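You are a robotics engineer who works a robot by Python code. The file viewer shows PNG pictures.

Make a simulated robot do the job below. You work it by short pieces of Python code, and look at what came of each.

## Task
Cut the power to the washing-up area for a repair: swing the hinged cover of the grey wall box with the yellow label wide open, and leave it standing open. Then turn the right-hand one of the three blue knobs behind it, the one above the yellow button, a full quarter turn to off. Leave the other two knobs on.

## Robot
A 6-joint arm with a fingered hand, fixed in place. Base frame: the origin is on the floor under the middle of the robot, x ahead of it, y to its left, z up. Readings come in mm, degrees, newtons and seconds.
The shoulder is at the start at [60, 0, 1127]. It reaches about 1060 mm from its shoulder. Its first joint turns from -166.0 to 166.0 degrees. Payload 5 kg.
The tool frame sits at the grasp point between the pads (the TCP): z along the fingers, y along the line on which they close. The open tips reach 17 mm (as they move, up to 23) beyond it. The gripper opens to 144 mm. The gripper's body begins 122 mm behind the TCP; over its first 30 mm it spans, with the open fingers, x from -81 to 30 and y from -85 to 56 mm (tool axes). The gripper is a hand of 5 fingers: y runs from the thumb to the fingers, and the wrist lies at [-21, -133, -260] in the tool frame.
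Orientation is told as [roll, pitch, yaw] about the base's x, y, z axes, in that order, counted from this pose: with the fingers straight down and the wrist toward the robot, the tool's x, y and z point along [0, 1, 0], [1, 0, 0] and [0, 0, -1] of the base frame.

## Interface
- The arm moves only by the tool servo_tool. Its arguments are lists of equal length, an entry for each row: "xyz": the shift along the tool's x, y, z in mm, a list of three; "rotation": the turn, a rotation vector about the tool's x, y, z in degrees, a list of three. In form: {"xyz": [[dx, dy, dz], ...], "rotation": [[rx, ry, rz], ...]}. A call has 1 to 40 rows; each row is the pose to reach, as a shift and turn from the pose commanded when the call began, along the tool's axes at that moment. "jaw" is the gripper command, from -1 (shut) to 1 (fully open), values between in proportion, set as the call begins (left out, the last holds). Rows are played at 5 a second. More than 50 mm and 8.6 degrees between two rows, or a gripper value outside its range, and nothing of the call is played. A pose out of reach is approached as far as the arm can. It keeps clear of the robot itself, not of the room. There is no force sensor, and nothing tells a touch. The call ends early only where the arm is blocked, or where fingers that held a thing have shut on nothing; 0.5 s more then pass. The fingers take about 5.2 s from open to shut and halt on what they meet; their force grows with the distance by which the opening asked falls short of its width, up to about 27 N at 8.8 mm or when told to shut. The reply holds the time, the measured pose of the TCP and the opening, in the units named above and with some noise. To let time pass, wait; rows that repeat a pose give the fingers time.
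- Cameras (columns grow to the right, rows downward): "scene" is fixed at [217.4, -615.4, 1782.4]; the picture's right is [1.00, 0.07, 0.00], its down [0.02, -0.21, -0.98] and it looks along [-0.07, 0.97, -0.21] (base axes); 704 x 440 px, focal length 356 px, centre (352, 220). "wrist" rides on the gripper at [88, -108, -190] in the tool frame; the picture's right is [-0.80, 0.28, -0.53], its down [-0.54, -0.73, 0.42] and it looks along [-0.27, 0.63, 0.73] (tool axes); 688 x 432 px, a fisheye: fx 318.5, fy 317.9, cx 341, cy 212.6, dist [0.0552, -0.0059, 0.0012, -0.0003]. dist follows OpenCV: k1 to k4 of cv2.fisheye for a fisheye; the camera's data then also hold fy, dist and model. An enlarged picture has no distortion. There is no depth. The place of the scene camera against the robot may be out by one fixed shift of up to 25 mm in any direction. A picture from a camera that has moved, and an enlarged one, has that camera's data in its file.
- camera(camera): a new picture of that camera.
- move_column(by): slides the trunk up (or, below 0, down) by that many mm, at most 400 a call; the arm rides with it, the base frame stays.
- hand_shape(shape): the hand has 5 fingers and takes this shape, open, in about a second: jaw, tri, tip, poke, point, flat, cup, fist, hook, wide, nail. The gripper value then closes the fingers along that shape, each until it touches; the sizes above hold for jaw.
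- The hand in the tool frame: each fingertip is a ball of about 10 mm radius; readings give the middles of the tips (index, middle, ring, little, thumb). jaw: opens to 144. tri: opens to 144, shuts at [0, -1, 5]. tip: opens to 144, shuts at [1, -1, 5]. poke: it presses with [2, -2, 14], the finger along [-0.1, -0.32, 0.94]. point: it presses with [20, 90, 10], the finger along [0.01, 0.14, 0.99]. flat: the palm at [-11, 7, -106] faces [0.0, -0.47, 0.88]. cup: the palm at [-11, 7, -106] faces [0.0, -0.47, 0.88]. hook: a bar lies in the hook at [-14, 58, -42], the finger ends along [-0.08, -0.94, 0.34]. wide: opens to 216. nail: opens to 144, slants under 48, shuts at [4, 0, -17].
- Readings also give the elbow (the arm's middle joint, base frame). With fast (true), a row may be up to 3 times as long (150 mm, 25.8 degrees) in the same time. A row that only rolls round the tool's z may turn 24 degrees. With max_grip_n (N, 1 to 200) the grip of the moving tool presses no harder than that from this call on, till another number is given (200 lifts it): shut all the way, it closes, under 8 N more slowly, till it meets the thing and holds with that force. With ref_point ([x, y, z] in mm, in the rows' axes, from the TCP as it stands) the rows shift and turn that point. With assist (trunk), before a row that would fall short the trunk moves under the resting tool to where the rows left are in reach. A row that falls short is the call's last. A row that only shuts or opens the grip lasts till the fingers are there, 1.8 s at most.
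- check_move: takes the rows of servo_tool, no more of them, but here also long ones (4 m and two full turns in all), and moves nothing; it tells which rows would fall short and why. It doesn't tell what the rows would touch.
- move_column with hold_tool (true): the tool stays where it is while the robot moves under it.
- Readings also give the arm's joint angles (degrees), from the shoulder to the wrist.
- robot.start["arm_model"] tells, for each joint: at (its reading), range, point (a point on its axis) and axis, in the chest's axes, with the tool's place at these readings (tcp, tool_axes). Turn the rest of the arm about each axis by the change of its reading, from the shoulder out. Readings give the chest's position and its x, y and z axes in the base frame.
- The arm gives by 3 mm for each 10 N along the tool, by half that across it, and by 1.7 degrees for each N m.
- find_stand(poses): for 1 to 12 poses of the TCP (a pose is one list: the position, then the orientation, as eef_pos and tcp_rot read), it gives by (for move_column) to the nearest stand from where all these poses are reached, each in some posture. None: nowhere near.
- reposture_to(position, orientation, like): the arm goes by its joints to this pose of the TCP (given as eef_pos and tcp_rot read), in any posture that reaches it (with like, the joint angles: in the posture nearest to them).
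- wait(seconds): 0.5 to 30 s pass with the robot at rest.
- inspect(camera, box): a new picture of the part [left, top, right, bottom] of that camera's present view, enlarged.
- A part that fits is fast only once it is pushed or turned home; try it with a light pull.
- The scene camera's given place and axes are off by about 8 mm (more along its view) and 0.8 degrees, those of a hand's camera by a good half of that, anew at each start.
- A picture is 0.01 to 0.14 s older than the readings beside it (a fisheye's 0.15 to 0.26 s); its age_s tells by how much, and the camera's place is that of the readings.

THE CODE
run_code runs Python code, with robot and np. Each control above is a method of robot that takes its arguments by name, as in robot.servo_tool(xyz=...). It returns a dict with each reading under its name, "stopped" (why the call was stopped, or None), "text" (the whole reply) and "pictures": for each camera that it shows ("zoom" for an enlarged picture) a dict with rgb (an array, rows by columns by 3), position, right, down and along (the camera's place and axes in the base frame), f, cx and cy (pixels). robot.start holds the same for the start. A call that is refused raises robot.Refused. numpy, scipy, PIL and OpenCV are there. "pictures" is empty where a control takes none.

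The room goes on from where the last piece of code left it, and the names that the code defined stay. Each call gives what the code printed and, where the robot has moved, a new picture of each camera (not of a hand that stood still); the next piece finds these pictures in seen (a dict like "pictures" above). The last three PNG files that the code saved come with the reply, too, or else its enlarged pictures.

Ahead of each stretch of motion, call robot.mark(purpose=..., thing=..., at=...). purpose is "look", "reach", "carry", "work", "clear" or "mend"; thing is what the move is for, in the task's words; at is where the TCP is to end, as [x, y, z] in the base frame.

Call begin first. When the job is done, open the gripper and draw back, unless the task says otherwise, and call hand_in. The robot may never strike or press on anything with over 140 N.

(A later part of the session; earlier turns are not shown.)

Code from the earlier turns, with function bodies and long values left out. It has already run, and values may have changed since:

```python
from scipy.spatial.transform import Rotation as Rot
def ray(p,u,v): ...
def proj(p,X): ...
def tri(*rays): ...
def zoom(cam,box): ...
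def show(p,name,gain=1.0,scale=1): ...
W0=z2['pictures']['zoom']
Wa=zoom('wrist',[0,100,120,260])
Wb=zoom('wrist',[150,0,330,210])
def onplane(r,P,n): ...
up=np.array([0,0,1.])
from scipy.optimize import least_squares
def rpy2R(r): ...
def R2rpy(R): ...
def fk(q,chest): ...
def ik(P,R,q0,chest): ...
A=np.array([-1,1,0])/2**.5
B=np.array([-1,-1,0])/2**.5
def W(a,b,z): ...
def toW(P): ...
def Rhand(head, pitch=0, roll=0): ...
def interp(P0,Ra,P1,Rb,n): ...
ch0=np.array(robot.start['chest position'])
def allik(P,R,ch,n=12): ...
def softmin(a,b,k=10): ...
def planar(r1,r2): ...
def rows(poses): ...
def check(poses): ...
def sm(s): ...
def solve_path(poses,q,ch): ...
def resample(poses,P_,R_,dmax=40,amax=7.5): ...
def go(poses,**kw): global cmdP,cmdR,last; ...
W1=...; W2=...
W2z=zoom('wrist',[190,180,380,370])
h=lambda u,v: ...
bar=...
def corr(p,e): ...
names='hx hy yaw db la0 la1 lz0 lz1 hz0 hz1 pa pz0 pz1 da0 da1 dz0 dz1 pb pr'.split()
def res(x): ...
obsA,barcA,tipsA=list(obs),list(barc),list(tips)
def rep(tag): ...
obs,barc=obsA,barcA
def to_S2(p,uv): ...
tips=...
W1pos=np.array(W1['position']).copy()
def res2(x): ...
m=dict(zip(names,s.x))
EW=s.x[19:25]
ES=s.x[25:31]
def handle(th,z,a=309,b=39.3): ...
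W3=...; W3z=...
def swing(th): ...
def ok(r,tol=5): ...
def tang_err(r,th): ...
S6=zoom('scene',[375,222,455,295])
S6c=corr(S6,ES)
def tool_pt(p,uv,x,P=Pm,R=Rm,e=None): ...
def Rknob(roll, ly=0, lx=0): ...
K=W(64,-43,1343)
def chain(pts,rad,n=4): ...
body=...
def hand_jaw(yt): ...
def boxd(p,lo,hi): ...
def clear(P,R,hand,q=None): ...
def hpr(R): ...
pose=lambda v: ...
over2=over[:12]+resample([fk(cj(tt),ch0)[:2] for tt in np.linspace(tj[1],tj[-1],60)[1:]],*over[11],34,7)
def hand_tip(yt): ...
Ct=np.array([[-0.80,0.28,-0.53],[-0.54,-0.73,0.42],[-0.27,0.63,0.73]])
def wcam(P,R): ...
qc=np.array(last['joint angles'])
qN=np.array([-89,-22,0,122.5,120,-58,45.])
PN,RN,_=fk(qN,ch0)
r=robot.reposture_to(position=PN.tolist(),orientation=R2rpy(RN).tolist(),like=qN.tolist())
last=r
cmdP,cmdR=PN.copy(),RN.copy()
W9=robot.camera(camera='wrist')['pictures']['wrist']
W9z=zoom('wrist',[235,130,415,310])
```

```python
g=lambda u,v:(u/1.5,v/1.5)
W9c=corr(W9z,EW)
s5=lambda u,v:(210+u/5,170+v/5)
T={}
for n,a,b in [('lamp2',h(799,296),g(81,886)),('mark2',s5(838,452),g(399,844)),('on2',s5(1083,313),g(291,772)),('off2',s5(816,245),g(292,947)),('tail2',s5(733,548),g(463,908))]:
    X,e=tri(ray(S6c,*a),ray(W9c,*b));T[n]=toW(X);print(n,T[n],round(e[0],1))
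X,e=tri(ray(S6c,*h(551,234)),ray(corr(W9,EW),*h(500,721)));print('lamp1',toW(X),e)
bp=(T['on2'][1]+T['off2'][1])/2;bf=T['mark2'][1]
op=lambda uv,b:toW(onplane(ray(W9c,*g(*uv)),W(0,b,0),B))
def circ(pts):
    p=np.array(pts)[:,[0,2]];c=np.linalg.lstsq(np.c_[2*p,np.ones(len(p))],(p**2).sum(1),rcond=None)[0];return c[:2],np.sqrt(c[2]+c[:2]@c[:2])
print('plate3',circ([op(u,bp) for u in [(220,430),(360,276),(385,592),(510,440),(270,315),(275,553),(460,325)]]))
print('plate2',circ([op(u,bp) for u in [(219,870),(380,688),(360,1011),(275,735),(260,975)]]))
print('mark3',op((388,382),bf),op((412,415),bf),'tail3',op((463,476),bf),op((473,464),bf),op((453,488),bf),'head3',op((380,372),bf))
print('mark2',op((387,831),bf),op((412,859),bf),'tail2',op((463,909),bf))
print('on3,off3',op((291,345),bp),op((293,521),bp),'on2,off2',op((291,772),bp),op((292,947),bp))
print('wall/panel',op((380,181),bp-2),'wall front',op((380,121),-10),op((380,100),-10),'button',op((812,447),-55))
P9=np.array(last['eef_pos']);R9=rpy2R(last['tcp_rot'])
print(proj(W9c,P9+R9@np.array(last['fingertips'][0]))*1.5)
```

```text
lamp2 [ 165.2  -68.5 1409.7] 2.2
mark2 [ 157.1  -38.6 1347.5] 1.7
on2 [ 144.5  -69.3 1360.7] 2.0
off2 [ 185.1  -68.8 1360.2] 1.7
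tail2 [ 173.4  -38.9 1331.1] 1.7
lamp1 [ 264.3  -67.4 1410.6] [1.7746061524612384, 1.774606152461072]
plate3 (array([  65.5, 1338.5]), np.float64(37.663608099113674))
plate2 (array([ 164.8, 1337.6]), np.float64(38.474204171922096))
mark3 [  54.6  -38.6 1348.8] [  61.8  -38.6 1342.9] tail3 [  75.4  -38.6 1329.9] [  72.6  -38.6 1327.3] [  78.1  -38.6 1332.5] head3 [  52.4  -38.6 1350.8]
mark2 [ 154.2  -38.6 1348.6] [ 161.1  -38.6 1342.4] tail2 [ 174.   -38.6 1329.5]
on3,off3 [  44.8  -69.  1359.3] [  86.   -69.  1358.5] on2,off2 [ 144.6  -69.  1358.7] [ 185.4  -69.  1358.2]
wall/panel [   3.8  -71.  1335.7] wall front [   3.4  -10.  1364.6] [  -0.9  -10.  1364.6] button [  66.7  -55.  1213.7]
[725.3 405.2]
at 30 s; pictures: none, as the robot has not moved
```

```python
K=W(65.5,-45,1339);pin=np.array([1,-1,4.3])
def knobpose(roll,back=0):
    s=(45-roll)/90
    R=Rknob(roll,9,-3+11*s);return K+back*B-R@pin,R
Pk,Rk=knobpose(45)
Ppk=Pk-40*Rk[:,2]
dense=[]
c1=cmdP+(Ppk-cmdP)*.4;c2=Ppk-45*Rk[:,2]
rv=Rot.from_matrix(cmdR.T@Rk).as_rotvec()
for s in np.arange(1,41)/40:
    dense.append(((1-s)**3*cmdP+3*s*(1-s)**2*c1+3*s*s*(1-s)*c2+s**3*Ppk,cmdR@Rot.from_rotvec(rv*(1-(1-s)**1.3)).as_matrix()))
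inn=resample(dense,cmdP,cmdR,14,4)
turn=[knobpose(a) for a in range(45,-76,-15)]
Q=solve_path(inn+turn,np.array(last['joint angles']),ch0)
for i,((P,R),q) in enumerate(zip(inn+turn,Q)):
    yt=max(24,82-5.5*(i+1)) if i<=len(inn) else 15
    print(toW(P),q,yt,clear(P,R,hand_tip(yt),q))
print(clear(*knobpose(-55),hand_tip(24)))
check(inn+turn);
```

```text
[ 114.9   98.7 1382.7] [-89.1 -19.    0.  120.2 121.9 -61.7  48.1] 76.5 {'door': (53, 27), 'handle': (152, 1), 'box': (88, 20), 'side': (206, 80), 'k2': (130, 20)}
[ 109.7   88.2 1377.4] [-89.  -16.    0.  117.7 124.1 -65.3  50.9] 71.0 {'door': (51, 27), 'handle': (157, 1), 'box': (83, 20), 'side': (194, 80), 'k2': (127, 20)}
[ 104.4   78.2 1372. ] [-88.8 -13.    0.  115.1 126.4 -68.7  53.5] 65.5 {'door': (49, 27), 'handle': (163, 1), 'box': (78, 20), 'side': (182, 80), 'k2': (125, 20)}
[  98.9   68.3 1366.3] [-88.5 -10.    0.  112.3 128.8 -72.   55.9] 60.0 {'door': (47, 23), 'handle': (169, 1), 'box': (72, 20), 'side': (171, 80), 'k2': (111, 68)}
[  93.4   58.3 1360.7] [-88.   -7.    0.  109.4 131.4 -75.3  58.1] 54.5 {'door': (44, 20), 'handle': (176, 1), 'box': (67, 20), 'side': (161, 80), 'k2': (95, 68)}
[  88.    47.8 1355.1] [-87.4  -3.8   0.  106.1 134.  -78.4  60.2] 49.0 {'door': (40, 20), 'handle': (182, 100), 'box': (61, 20), 'side': (151, 80), 'k2': (81, 68)}
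[  82.8   36.5 1349.9] [-86.6  -0.5   0.  102.5 136.7 -81.4  61.9] 43.5 {'door': (37, 20), 'handle': (180, 99), 'box': (54, 20), 'side': (141, 80), 'k2': (69, 68)}
[  78.2   24.6 1345.6] [-85.7   2.8   0.   98.7 139.2 -84.   63.2] 38.0 {'door': (33, 20), 'handle': (178, 99), 'box': (48, 20), 'side': (133, 80), 'k2': (60, 68)}
[  74.6   11.9 1342.6] [-84.8   5.9   0.   94.8 141.4 -86.2  64. ] 32.5 {'door': (30, 20), 'handle': (174, 98), 'box': (42, 20), 'side': (126, 80), 'k2': (55, 68)}
[  72.    -1.2 1340.9] [-83.8   8.6   0.   91.4 142.7 -87.3  64. ] 27.0 {'door': (29, 21), 'handle': (170, 98), 'box': (40, 20), 'side': (122, 80), 'k2': (53, 68)}
[  66.1  -40.7 1337.9] [-80.6  13.2   0.   86.  141.7 -84.2  60.6] 24 {'door': (17, 26), 'handle': (155, 95), 'box': (10, 68), 'side': (128, 80), 'k2': (42, 71)}
[  65.8  -40.6 1337.9] [-82.   15.2   0.   88.2 134.4 -90.   58.3] 15 {'door': (15, 27), 'handle': (155, 94), 'box': (11, 68), 'side': (112, 80), 'k2': (42, 73)}
[  65.4  -40.6 1338. ] [-82.8  17.    0.   90.9 127.4 -95.5  55.4] 15 {'door': (12, 27), 'handle': (154, 94), 'box': (11, 68), 'side': (104, 80), 'k2': (38, 73)}
[  65.2  -40.6 1338.2] [ -82.9   18.6    0.    94.1  120.5 -100.8   52.1] 15 {'door': (13, 27), 'handle': (151, 94), 'box': (11, 68), 'side': (103, 80), 'k2': (36, 73)}
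[  65.   -40.5 1338.4] [ -82.4   19.9    0.    97.6  113.6 -105.8   48.4] 15 {'door': (16, 39), 'handle': (146, 93), 'box': (11, 68), 'side': (109, 80), 'k2': (36, 74)}
[  65.   -40.5 1338.7] [ -81.2   21.     0.   101.3  106.4 -110.7   44.2] 15 {'door': (11, 51), 'handle': (140, 93), 'box': (11, 68), 'side': (123, 80), 'k2': (37, 74)}
[  65.   -40.5 1338.9] [ -79.3   21.8    0.   105.1   98.7 -115.2   39.4] 15 {'door': (5, 63), 'handle': (131, 94), 'box': (11, 68), 'side': (144, 80), 'k2': (40, 74)}
[  65.1  -40.5 1339.1] [ -76.8   22.2    0.   108.8   90.2 -119.1   33.7] 15 {'door': (2, 63), 'handle': (119, 94), 'box': (11, 68), 'side': (156, 16), 'k2': (46, 74)}
[  65.3  -40.5 1339.3] [ -73.6   22.2    0.   112.3   80.6 -122.    26.8] 15 {'door': (2, 63), 'handle': (105, 95), 'box': (11, 68), 'side': (171, 16), 'k2': (54, 73)}
{'door': (2, 63), 'handle': (224, 8), 'box': (10, 68), 'side': (153, 16), 'k2': (42, 73)}
every row is in reach
fingertips at the last pose, as now bent (base frame): [[424.0, 564.0, 1417.0], [366.0, 541.0, 1324.0], [367.0, 519.0, 1313.0], [368.0, 501.0, 1305.0], [414.0, 610.0, 1260.0]]
at 30 s; pictures: scene, wrist
```

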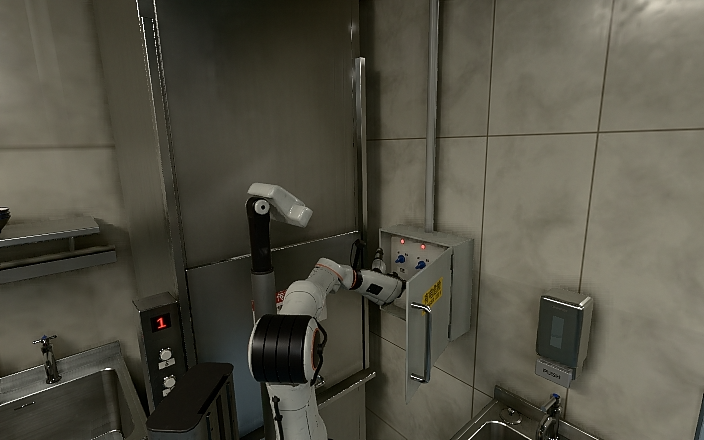

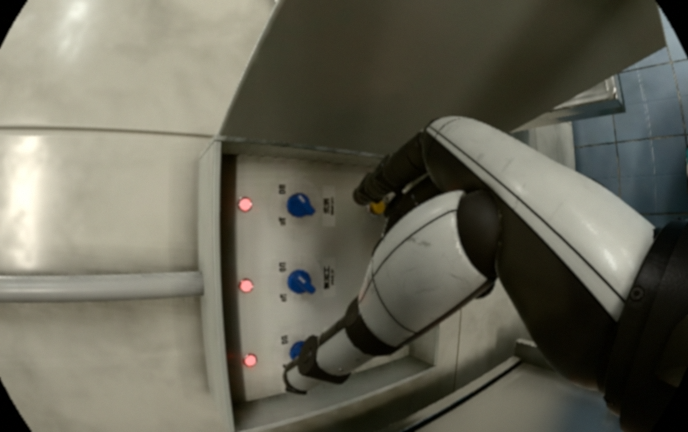

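```python
def knobpose(roll,back=0):
    s=min((45-roll)/90,1.15)
    R=Rknob(roll,9,16*s);return K+back*B-R@pin,R
Pk,Rk=knobpose(45)
Ppk=Pk-36*Rk[:,2]
dense=[]
c1=cmdP+(Ppk-cmdP)*.4;c2=Ppk-45*Rk[:,2]
rv=Rot.from_matrix(cmdR.T@Rk).as_rotvec()
for s in np.arange(1,41)/40:
    dense.append(((1-s)**3*cmdP+3*s*(1-s)**2*c1+3*s*s*(1-s)*c2+s**3*Ppk,cmdR@Rot.from_rotvec(rv*(1-(1-s)**1.3)).as_matrix()))
inn=resample(dense,cmdP,cmdR,14,4)
print([clear(*knobpose(a),hand_tip(15))['door'] for a in range(45,-76,-15)])
robot.mark(purpose='reach',thing='right-hand blue knob',at=Pk.tolist())
r=go(inn,jaw=-0.58)
W10=robot.camera(camera='wrist')['pictures']['wrist']
W10z=zoom('wrist',[225,150,405,330]);show(W10z,'a.png',1.7,1.5)
```

```text
[(18, 27), (13, 27), (11, 27), (13, 27), (17, 27), (16, 51), (15, 63), (14, 63), (13, 63)]
t: 33.0
eef_pos: [387.7, 563.2, 1344.8]
tcp_rot: [80.9, 44.1, -57.8]
opening: 28.0
shape: tip
fingertips: [[0.8, 24.8, 6.0], [-12.4, -4.9, -66.6], [-35.5, -10.2, -77.7], [-51.2, -11.8, -88.3], [0.1, -25.5, 4.5]]
joint angles: [-82.6, 7.1, 0.0, 91.2, 144.4, -85.3, 58.4]
elbow: [71.2, 78.0, 1471.9]
joints allow a turn about the tool's z of: [40.0, -230.0]
trunk travel left (down, up): [-536.0, 54.0]
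chest position: [-0.4, 1.4, 1126.8]
chest axes: [[1.0, 0.0, 0.0001], [0.0, 1.0, -0.0017], [-0.0001, 0.0017, 1.0]]
err [ 0.1 -0.   2.7] [-0.2  0.  -0. ] stopped None
at 33 s; pictures: scene, wrist, a.png
```

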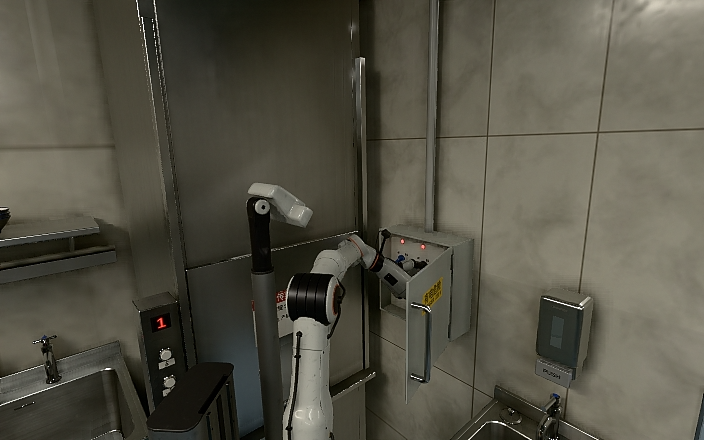

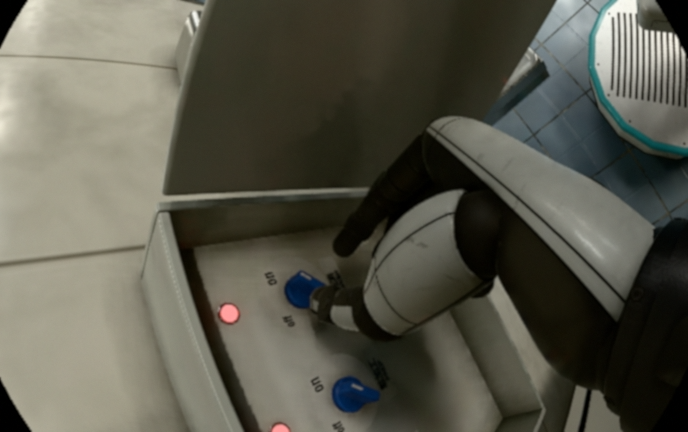

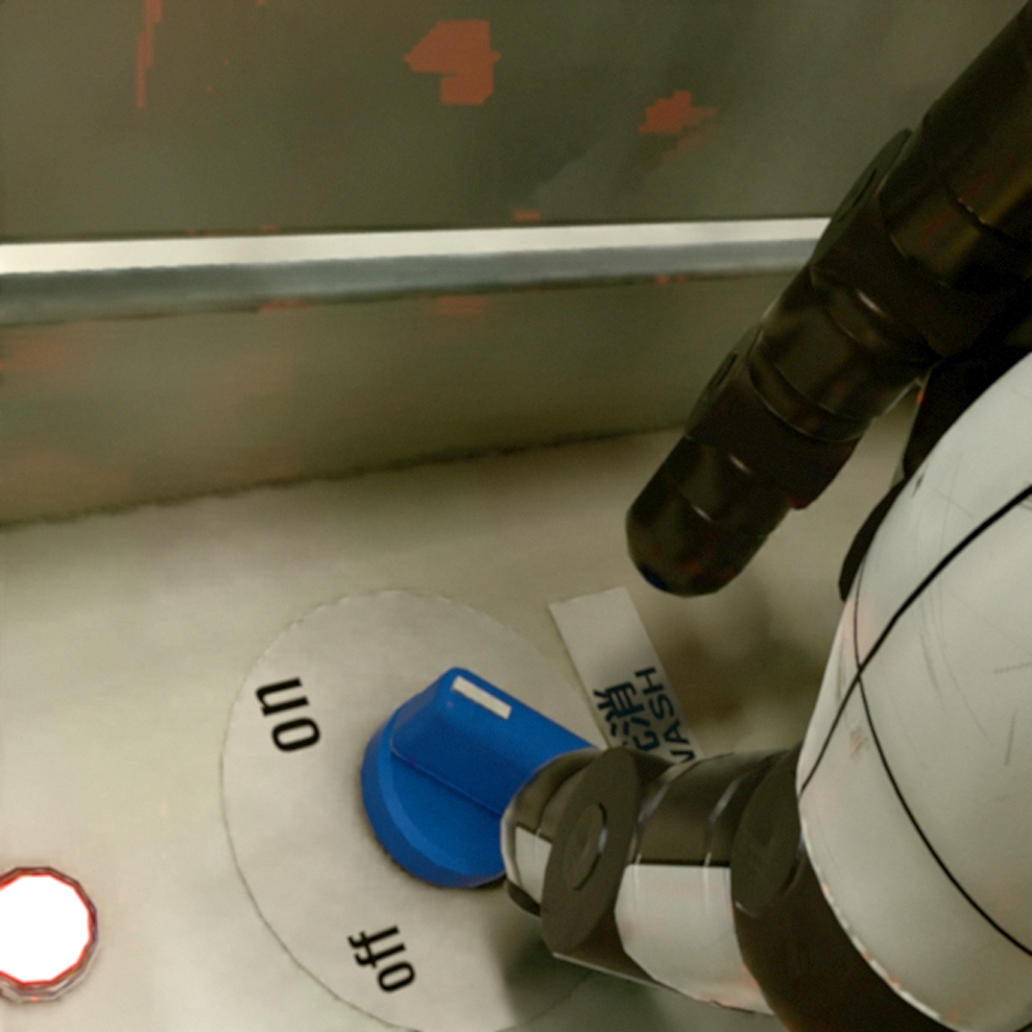

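```python
W10c=corr(W10z,EW)
for n,a,b in [('mark',(400,398.5),(481,697)),('mark head',(388,382),(455,680)),('mark in',(412,415),(509,714)),('on',(291,345),(288,714)),('off',(293,521),(383,958)),('label corner',(514,328),(549,605)),('label c2',(581,329),(625,587))]:
    X,e=tri(ray(W9c,*g(*a)),ray(W10c,*g(*b)));print(n,toW(X),round(e[0],1))
op=lambda uv,b:toW(onplane(ray(W10c,*g(*uv)),W(0,b,0),B))
for b_ in (-67,-69,-71): print(b_,'plate3',circ([op(u,b_) for u in [(221,780),(380,591),(290,626),(470,612),(250,897),(320,985),(400,1028),(580,985)]]))
P10=np.array(last['eef_pos']);R10=rpy2R(last['tcp_rot'])
for i in (0,4): print(proj(W10c,P10+R10@np.array(last['fingertips'][i]))*1.5,toW(P10+R10@np.array(last['fingertips'][i])))
# foot of the bar on the disc
nb=(A+up)/2**.5
print([toW(onplane(ray(W10c,*g(*u)),W(65.5,0,1339)+4.8*nb,nb)) for u in [(395,755),(498,815)]])
```

```text
mark [  57.6  -47.5 1341.6] 0.0
mark head [  53.8  -48.1 1344.4] 0.2
mark in [  61.6  -46.2 1339. ] 0.2
on [  43.8  -79.  1355.4] 0.3
off [  86.   -81.1 1353.7] 0.2
label corner [  36.7  -76.5 1295.2] 0.2
label c2 [  36.   -78.  1273.7] 0.1
-67 plate3 (array([  67.2, 1342.8]), np.float64(37.299781489586636))
-69 plate3 (array([  66.9, 1341.4]), np.float64(37.618364338602134))
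-71 plate3 (array([  66.5, 1340. ]), np.float64(37.936947187634196))
[674.1 531.3] [  51.3   -7.1 1327.4]
[576.8 832.3] [  87.1  -13.6 1362.1]
[array([  59.6,  -60.5, 1351.7]), array([  73.8,  -60.6, 1337.5])]
at 33 s; pictures: none, as the robot has not moved
```

```python
W10y=zoom('wrist',[205,240,405,432]);show(W10y,'a.png',1.7,1.5)
S10=zoom('scene',[375,222,455,295]);show(S10,'b.png',1.5,2)
show(W10,'c.png',1.4,2)
print(toW(W9['position']),toW(W10['position']),toW(W10z['position']),toW(W10y['position']),toW(P10+R10@np.array([88,-108,-190.])))
```

```text
[  72.9  303.6 1511.4] [ 105.4  165.1 1502.9] [ 105.4  165.1 1502.9] [ 105.4  165.1 1502.9] [ 104.6  165.1 1503.9]
at 33 s; pictures: a.png, b.png, c.png
```

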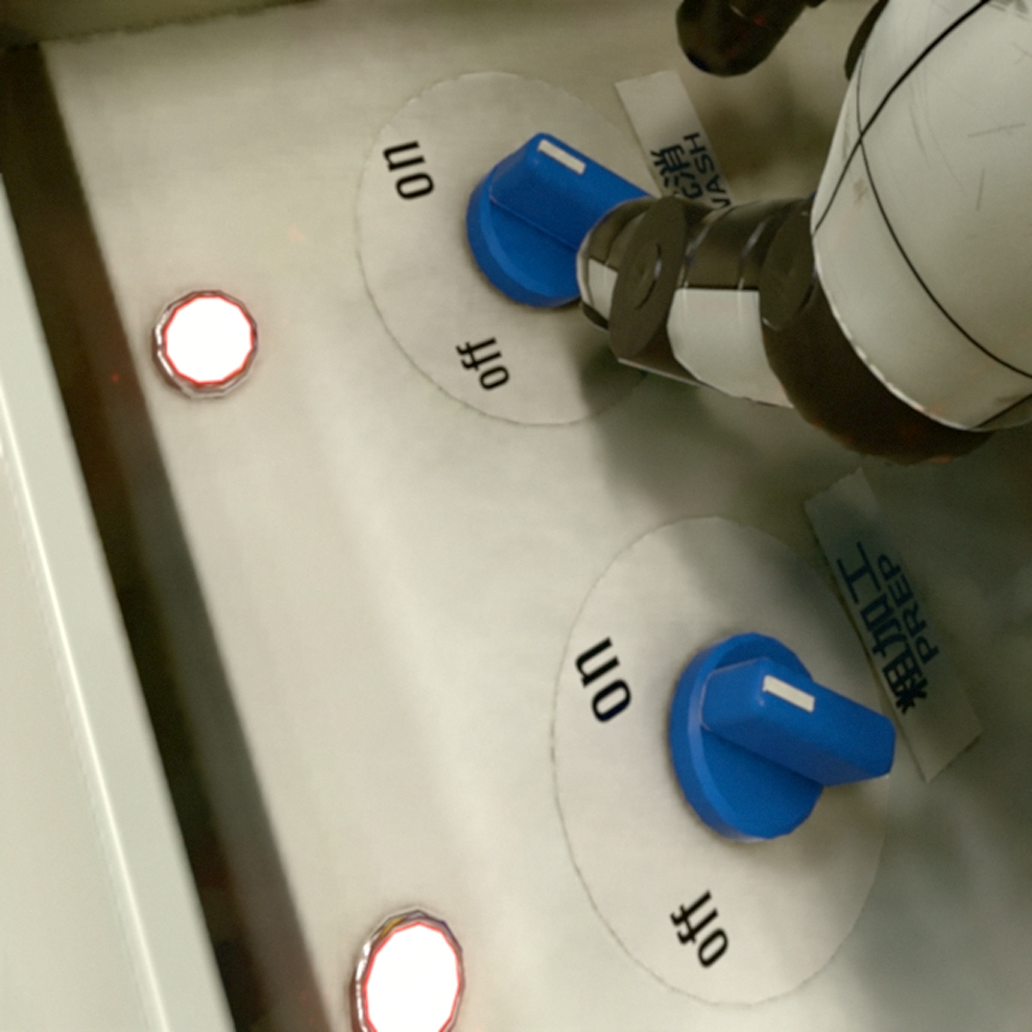

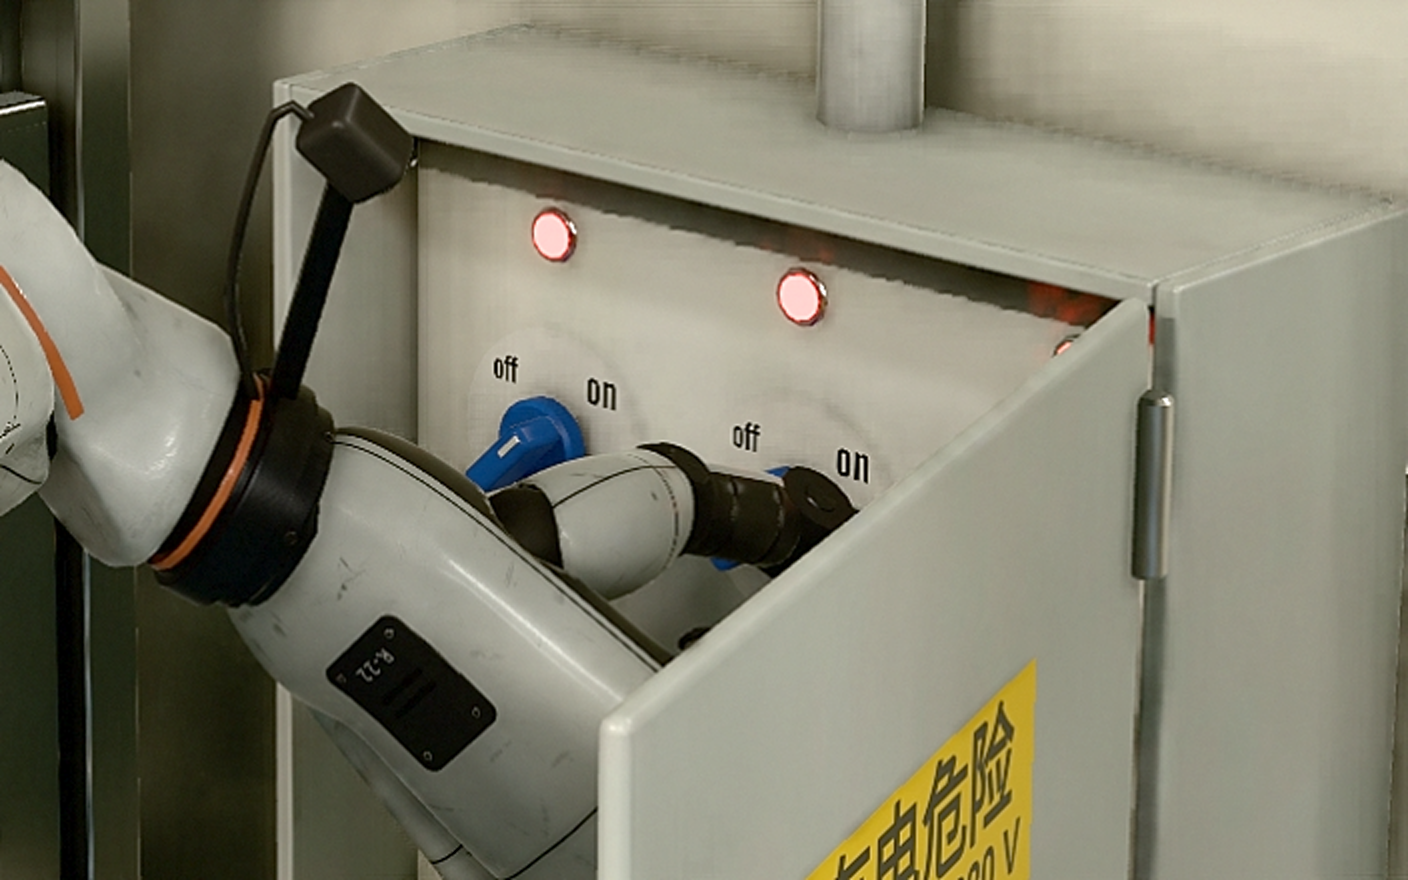

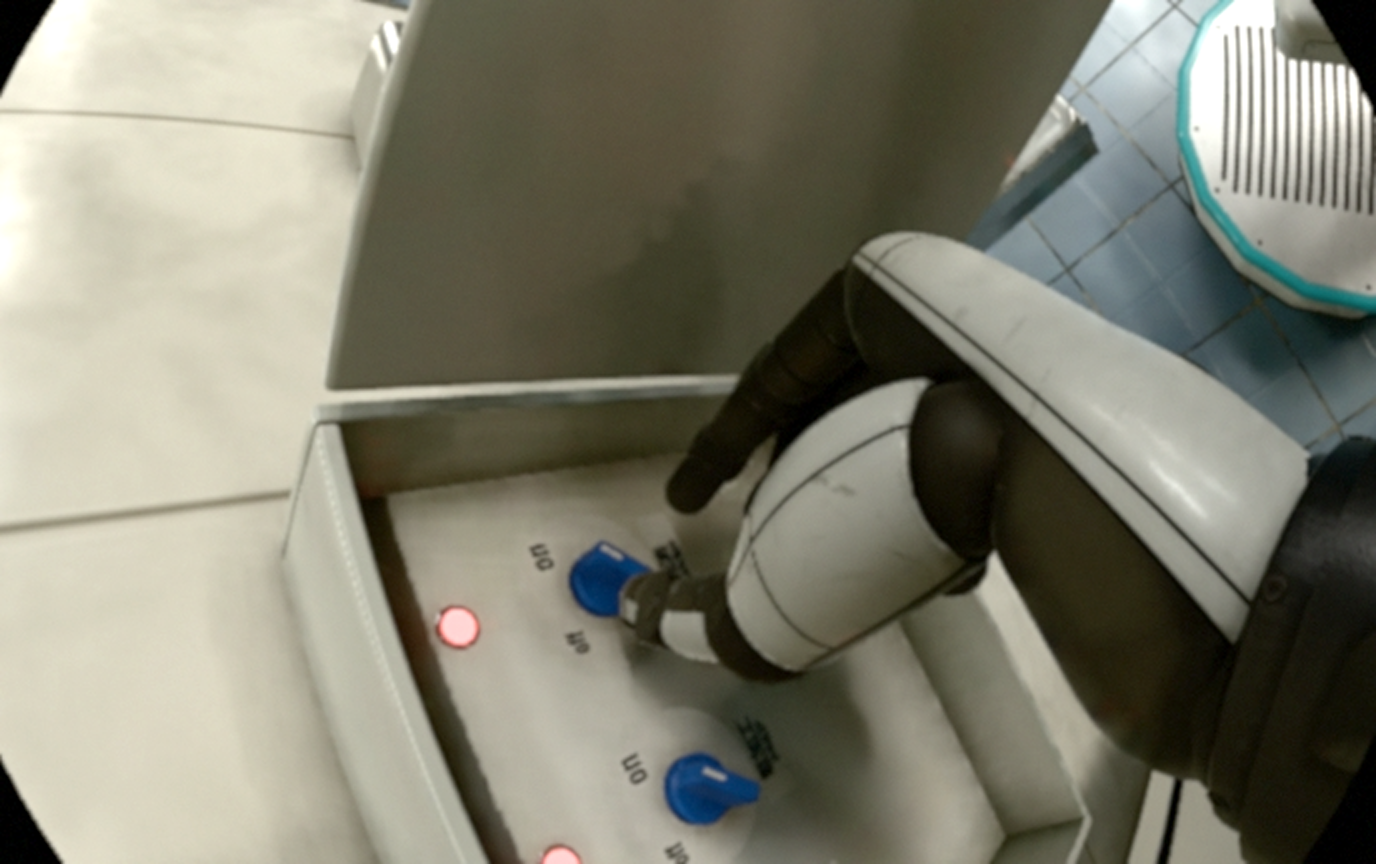

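```python
W1['position']=W1pos
views={id(W0):0,id(Wa):0,id(Wb):0,id(W1):1,id(W2):2,id(W2z):2,id(W3):3,id(W3z):3,id(W9):4,id(W9z):4,id(W10):5,id(W10z):5,id(W10y):5}
obsB=obsA+[('lTL',W3,h(590,299),1),('lBL',W3z,(431,73),1),('lTR',W3,h(807,123),1),('lBR',W3,h(840,217),1),('dBL',W3z,(512,608),1),('pT',W3z,(135,77),2),
('lamp1',S6,h(551,234),.6),('lamp2',S6,h(799,296),.6),('mark2',S6,s5(838,452),.6),('mark1',S6,s5(222,267),.6),('on2',S6,s5(1083,313),.6),('off2',S6,s5(816,245),.6),('on1',S6,s5(455,133),.6),('off1',S6,s5(214,73),.6),
('lamp1',W9,h(500,721),1),('lamp2',W9z,g(81,886),.5),('lamp3',W9z,g(81,427),.5),('mark2',W9z,g(399.5,845),.5),('mark3',W9z,g(400,398.5),.5),('on2',W9z,g(291,772),.5),('off2',W9z,g(292,947),.5),('on3',W9z,g(291,345),.5),('off3',W9z,g(293,521),.5),
('lamp3',W10y,g(209,339),.5),('lamp2',W10y,g(411,980),1),('mark2',W10y,g(789,693),.5),('mark3',W10y,g(562,157),.5),('on2',W10y,g(604,680),.5),('off2',W10y,g(702,930),.5),('on3',W10y,g(409,170),.5),('off3',W10y,g(485,364),.5)]
barB=bar+[(W3z,(250,226)),(W3z,(380,370)),(W3z,(300,180)),(W3z,(455,364))]
tipsB=tips+[(W10z,g(686,535),P10+R10@np.array([0.6,24.8,5.5])),(W10z,g(577,836),P10+R10@np.array([0,-25.5,4]))]
def res3(x):
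    m=dict(zip(names,x));ew=x[19:25];es=x[25:31]
    ka,kd,kz,pbp,lb,lz,mb,ma,mz,oa,oz,fa,fz=x[31:44];dv=x[44:].reshape(6,6)
    y=np.radians(m['yaw']);a=np.array([np.cos(y),np.sin(y),0]);b=np.array([-np.sin(y),np.cos(y),0])
    w=lambda A_,B_,Z:np.array([m['hx'],m['hy'],Z])+A_*a+B_*b
    d=m['db']
    pt=dict(lTL=w(m['la1'],d,m['lz1']),lBL=w(m['la1'],d,m['lz0']),lTR=w(m['la0'],d,m['lz1']),lBR=w(m['la0'],d,m['lz0']),hT=w(0,0,m['hz1']),hB=w(0,0,m['hz0']),pT=w(m['pa'],d,m['pz1']),pB=w(m['pa'],d,m['pz0']),dBL=w(m['da1'],d,m['dz0']),dTL=w(m['da1'],d,m['dz1']),dTR=w(m['da0'],d,m['dz1']),dBR=w(m['da0'],d,m['dz0']))
    for i in (1,2,3):
        aa=ka+(2-i)*kd
        pt[f'lamp{i}']=w(aa,lb,lz);pt[f'mark{i}']=w(aa-ma,mb,kz+ma);pt[f'on{i}']=w(aa+oa,pbp,oz);pt[f'off{i}']=w(aa+fa,pbp,fz)
    res3.K=w(ka-kd,mb,kz);res3.Pn=w(ka-kd,pbp,kz)
    cache={}
    def c(p):
        if id(p) not in cache: cache[id(p)]=corr(p,ew+dv[views[id(p)]] if id(p) in views else es)
        return cache[id(p)]
    sg=lambda p:0.002 if id(p) in views else 0.0007
    out=[]
    def pr(p,uv,X,s):
        o,dd=ray(c(p),*uv);v=X-o;out.extend((v/np.linalg.norm(v)-dd)/sg(p)/s)
    for n,p,uv,s in obsB: pr(p,uv,pt[n],s)
    for p,uv,X in tipsB: pr(p,uv,X,2.5)
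    X=w(m['pa'],m['pb'],0)
    for L,rad in ((barB,m['pr']),(barc,0)):
        for p,uv in L:
            o,dd=ray(c(p),*uv);n=np.cross(dd,up);n/=np.linalg.norm(n);dist=np.linalg.norm((X-o)[:2])/np.linalg.norm(dd[:2])
            v=(X-o)@n
            out.append(((abs(v)-rad) if rad else v)/dist/sg(p)/1.5)
    out.extend(ew/[3,3,5,.4,.4,.4]);out.extend(es/[12,12,14,.7,.7,.7]);out.append(mz);out.append((oz-kz-20.8)/.7)
    out.extend((dv/np.array([.7,.7,.7,.1,.1,.1])/np.array([1,3,1,1,1,1])[:,None]).ravel())
    res3.X=X
    return np.array(out)
xx=np.r_[s.x[:31] if hasattr(s,'x') else np.r_[[m[k] for k in names],EW,ES],165,99.3,1340,-70,-67,1410,-39,7,0,-20.5,1360,20.5,1360,np.zeros(36)]
s3=least_squares(res3,xx,loss='soft_l1',max_nfev=25);res3(s3.x)
sd=np.sqrt(np.diag(np.linalg.inv(s3.jac.T@s3.jac)))
print(s3.x[:19],'\n',s3.x[19:31],'\n',s3.x[31:44],sd[31:44],'\n',np.round(s3.x[44:].reshape(6,6),2).tolist(),s3.cost)
print('knob face',toW(res3.K),'panel',toW(res3.Pn),'handle',res3.X)
```

```text
[ 431.9  510.7  135.    -1.9   83.7  243.  1330.5 1390.2 1170.6 1410.4  307.8 1189.2 1389.7   -3.4  331.8 1123.4 1458.9   39.3    7.3] 
 [-1.   4.9 -6.4 -0.3  0.1 -0.1 -3.6 -7.8 17.   0.2 -0.5  1.3] 
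 [ 164.    99.8 1339.9  -72.3  -70.5 1409.9  -42.7    6.8    0.   -20.2 1360.7   20.9 1360.1] [1.6 0.7 1.6 1.9 2.  1.4 1.8 0.3 1.  0.3 1.6 0.3 1.6] 
 [[-0.07, -0.07, -0.04, 0.02, -0.02, 0.03], [0.1, 1.31, 1.57, -0.14, 0.25, -0.05], [0.46, 0.02, -0.05, -0.0, 0.05, 0.01], [0.14, 0.23, 0.01, -0.02, 0.04, -0.16], [-0.7, 0.06, -0.27, -0.02, -0.13, 0.03], [-0.02, -0.21, 0.11, 0.02, 0.01, 0.02]] 29.37141196048592
knob face [  65.7  -41.8 1339.9] panel [  65.7  -71.4 1339.9] handle [186.3 700.3   0. ]
at 33 s; pictures: none, as the robot has not moved
```

```python
EW=s3.x[19:25];ES=s3.x[25:31]
K=W(65.7,-49,1340);pin=np.array([0.6,-0.5,5.0])
cmdP=cmdP+np.array([0,0,1.3])
Pk,Rk=knobpose(45)
robot.mark(purpose='reach',thing='right-hand blue knob',at=Pk.tolist())
r=go([(cmdP+(Pk-cmdP)*s_,Rk) for s_ in (.35,.68,.9,1)])
W11z=zoom('wrist',[270,200,390,320]);show(W11z,'a.png',1.9,1.5)
P11=np.array(last['eef_pos']);R11=rpy2R(last['tcp_rot'])
for i in (0,4): print(toW(P11+R11@np.array(last['fingertips'][i])))
print(proj(corr(W11z,EW),W(65.7-6.8,-41.8,1346.8))*1.5)
```

```text
t: 34.3
eef_pos: [418.3, 589.9, 1339.7]
tcp_rot: [80.8, 44.2, -57.7]
opening: 31.3
shape: tip
fingertips: [[3.7, 25.0, 6.2], [-15.6, -5.5, -64.8], [-35.5, -10.2, -77.7], [-51.2, -11.8, -88.3], [0.1, -25.5, 4.5]]
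joint angles: [-79.6, 12.2, 0.0, 85.5, 143.6, -82.4, 55.2]
elbow: [77.3, 112.1, 1461.6]
joints allow a turn about the tool's z of: [40.0, -230.0]
trunk travel left (down, up): [-536.0, 54.0]
chest position: [-0.3, 1.6, 1126.8]
chest axes: [[1.0, 0.0, 0.0], [0.0, 1.0, -0.0018], [0.0, 0.0018, 1.0]]
err [ 0.6  1.7 -0.1] [-0.2  0.1  0.1] stopped None
[  46.3  -47.8 1324.2]
[  84.4  -54.1 1357. ]
[528.9 507. ]
at 34 s; pictures: scene, wrist, a.png
```

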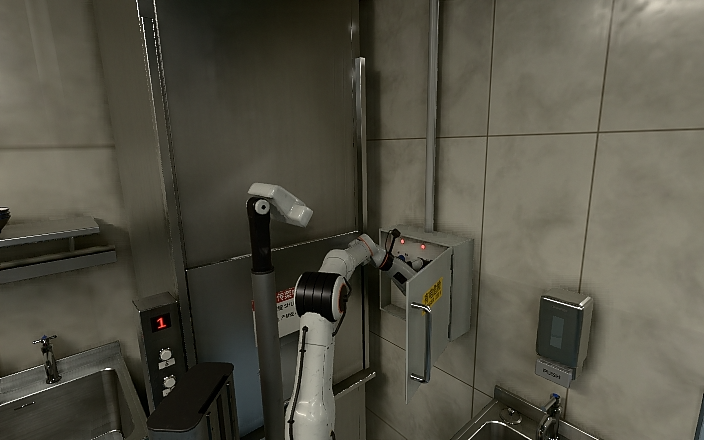

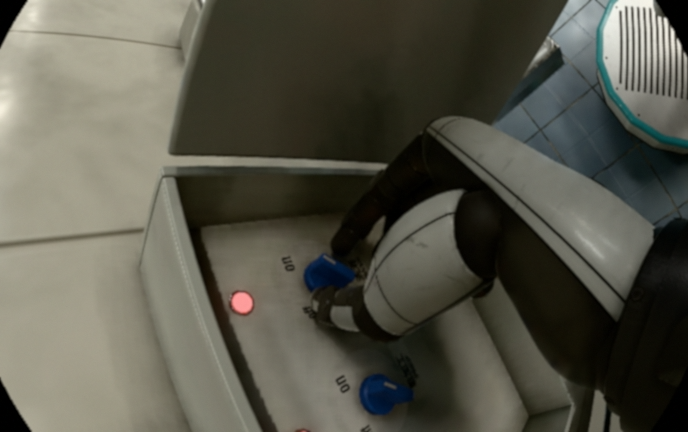

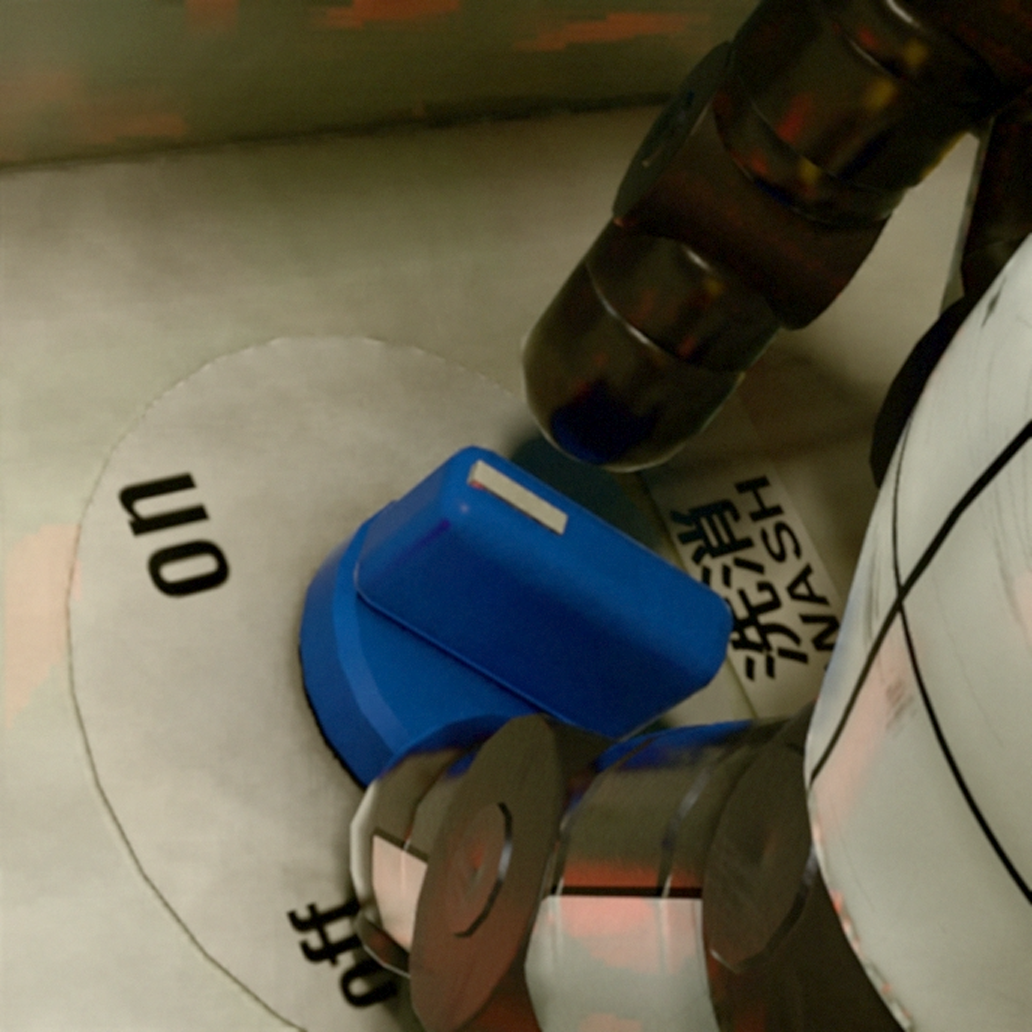

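```python
r=go([(Pk,Rk)],jaw=-1,max_grip_n=25)
W12z=zoom('wrist',[270,200,390,320]);show(W12z,'a.png',1.9,1.5)
P12=np.array(last['eef_pos']);R12=rpy2R(last['tcp_rot'])
for i in (0,4): print(toW(P12+R12@np.array(last['fingertips'][i])))
```

```text
t: 36.4
eef_pos: [418.0, 587.9, 1342.4]
tcp_rot: [81.6, 44.2, -56.9]
opening: 4.1
shape: tip
fingertips: [[1.0, 12.0, 4.7], [-12.9, -4.9, -74.5], [-34.7, -10.1, -85.8], [-50.7, -10.1, -94.5], [-1.7, -13.6, 4.1]]
joint angles: [-79.6, 11.8, 0.0, 86.0, 142.9, -81.7, 55.3]
elbow: [80.8, 110.1, 1462.8]
joints allow a turn about the tool's z of: [40.0, -230.0]
trunk travel left (down, up): [-536.0, 54.0]
chest position: [-0.4, 1.0, 1126.9]
chest axes: [[1.0, -0.0002, 0.0002], [0.0002, 1.0, -0.0014], [-0.0002, 0.0014, 1.0]]
err [ 0.3 -0.3  2.6] [ 0.1 -0.3  0.4] stopped None
[  56.3  -46.9 1334.3]
[  76.2  -50.  1350.2]
at 36 s; pictures: scene, wrist, a.png
```

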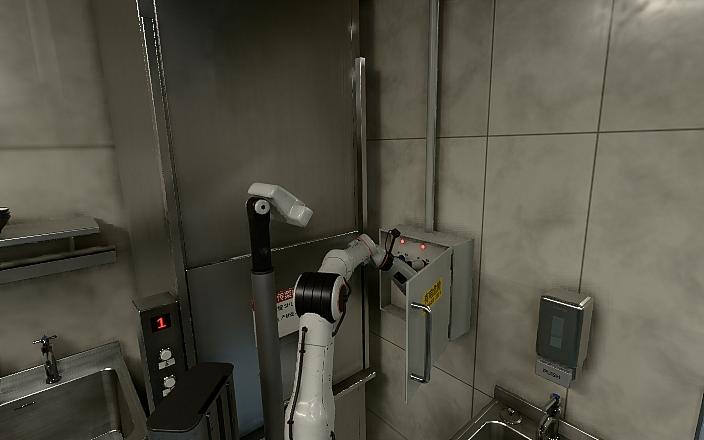

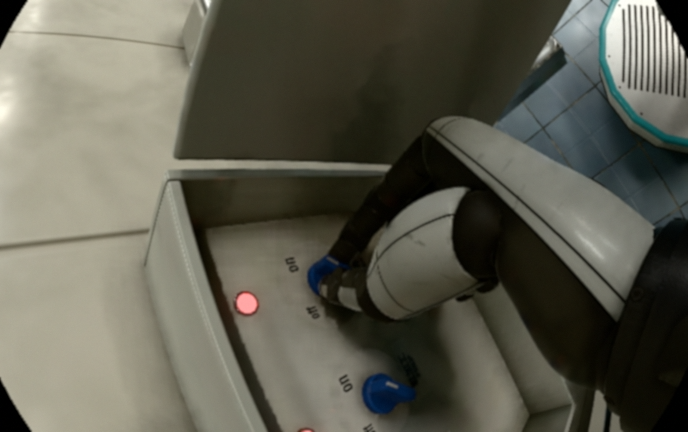

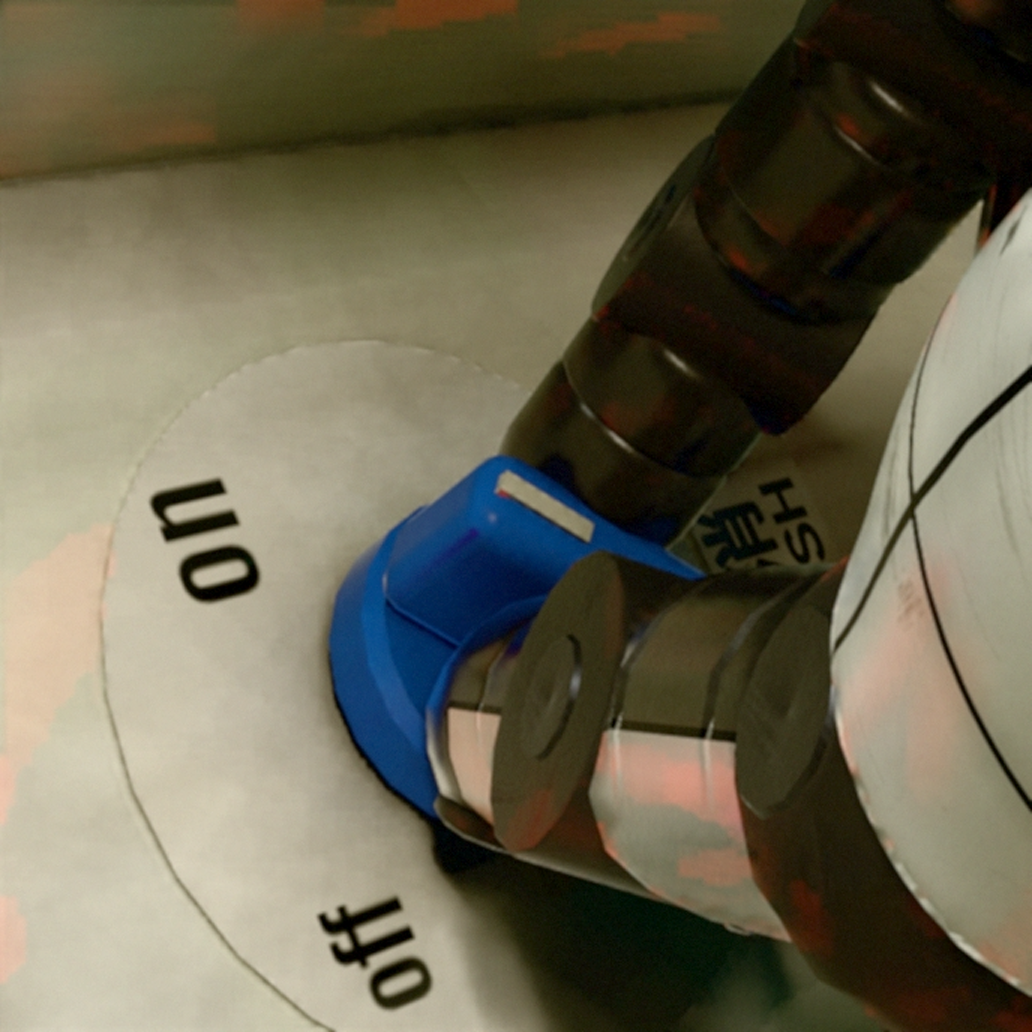

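```python
K=W(66.2,-49.3,1341.3)
robot.mark(purpose='work',thing='right-hand blue knob',at=knobpose(-47)[0].tolist())
r=go([knobpose(a) for a in (42,37,31,24,17,10,3,-4,-11,-18,-25,-32,-38,-43,-47)])
W13z=zoom('wrist',[270,210,390,330]);show(W13z,'a.png',1.9,1.5)
S13=zoom('scene',[375,222,455,295]);show(S13,'b.png',1.5,2)
P13=np.array(last['eef_pos']);R13=rpy2R(last['tcp_rot'])
for i in (0,4): print(toW(P13+R13@np.array(last['fingertips'][i])))
```

```text
t: 39.9
eef_pos: [415.9, 590.6, 1341.4]
tcp_rot: [83.5, -47.0, -58.1]
opening: 3.7
shape: tip
fingertips: [[2.0, 12.6, 5.0], [-12.5, -2.9, -84.0], [-35.5, -6.3, -92.8], [-52.1, -7.2, -99.8], [-9.2, -11.7, 4.3]]
joint angles: [-81.1, 22.5, 0.0, 100.1, 104.4, -115.4, 29.2]
elbow: [88.0, 168.3, 1441.0]
joints allow a turn about the tool's z of: [220.0, -260.0]
trunk travel left (down, up): [-536.0, 54.0]
chest position: [-0.2, 4.2, 1127.4]
chest axes: [[1.0, 0.0003, 0.0001], [-0.0003, 1.0, -0.0026], [-0.0001, 0.0026, 1.0]]
err [-1.6  1.7 -0.3] [0.5 0.2 0.2] stopped None
[  60.8  -47.8 1351.6]
[  69.5  -47.8 1326.3]
at 40 s; pictures: scene, wrist, a.png, b.png
```

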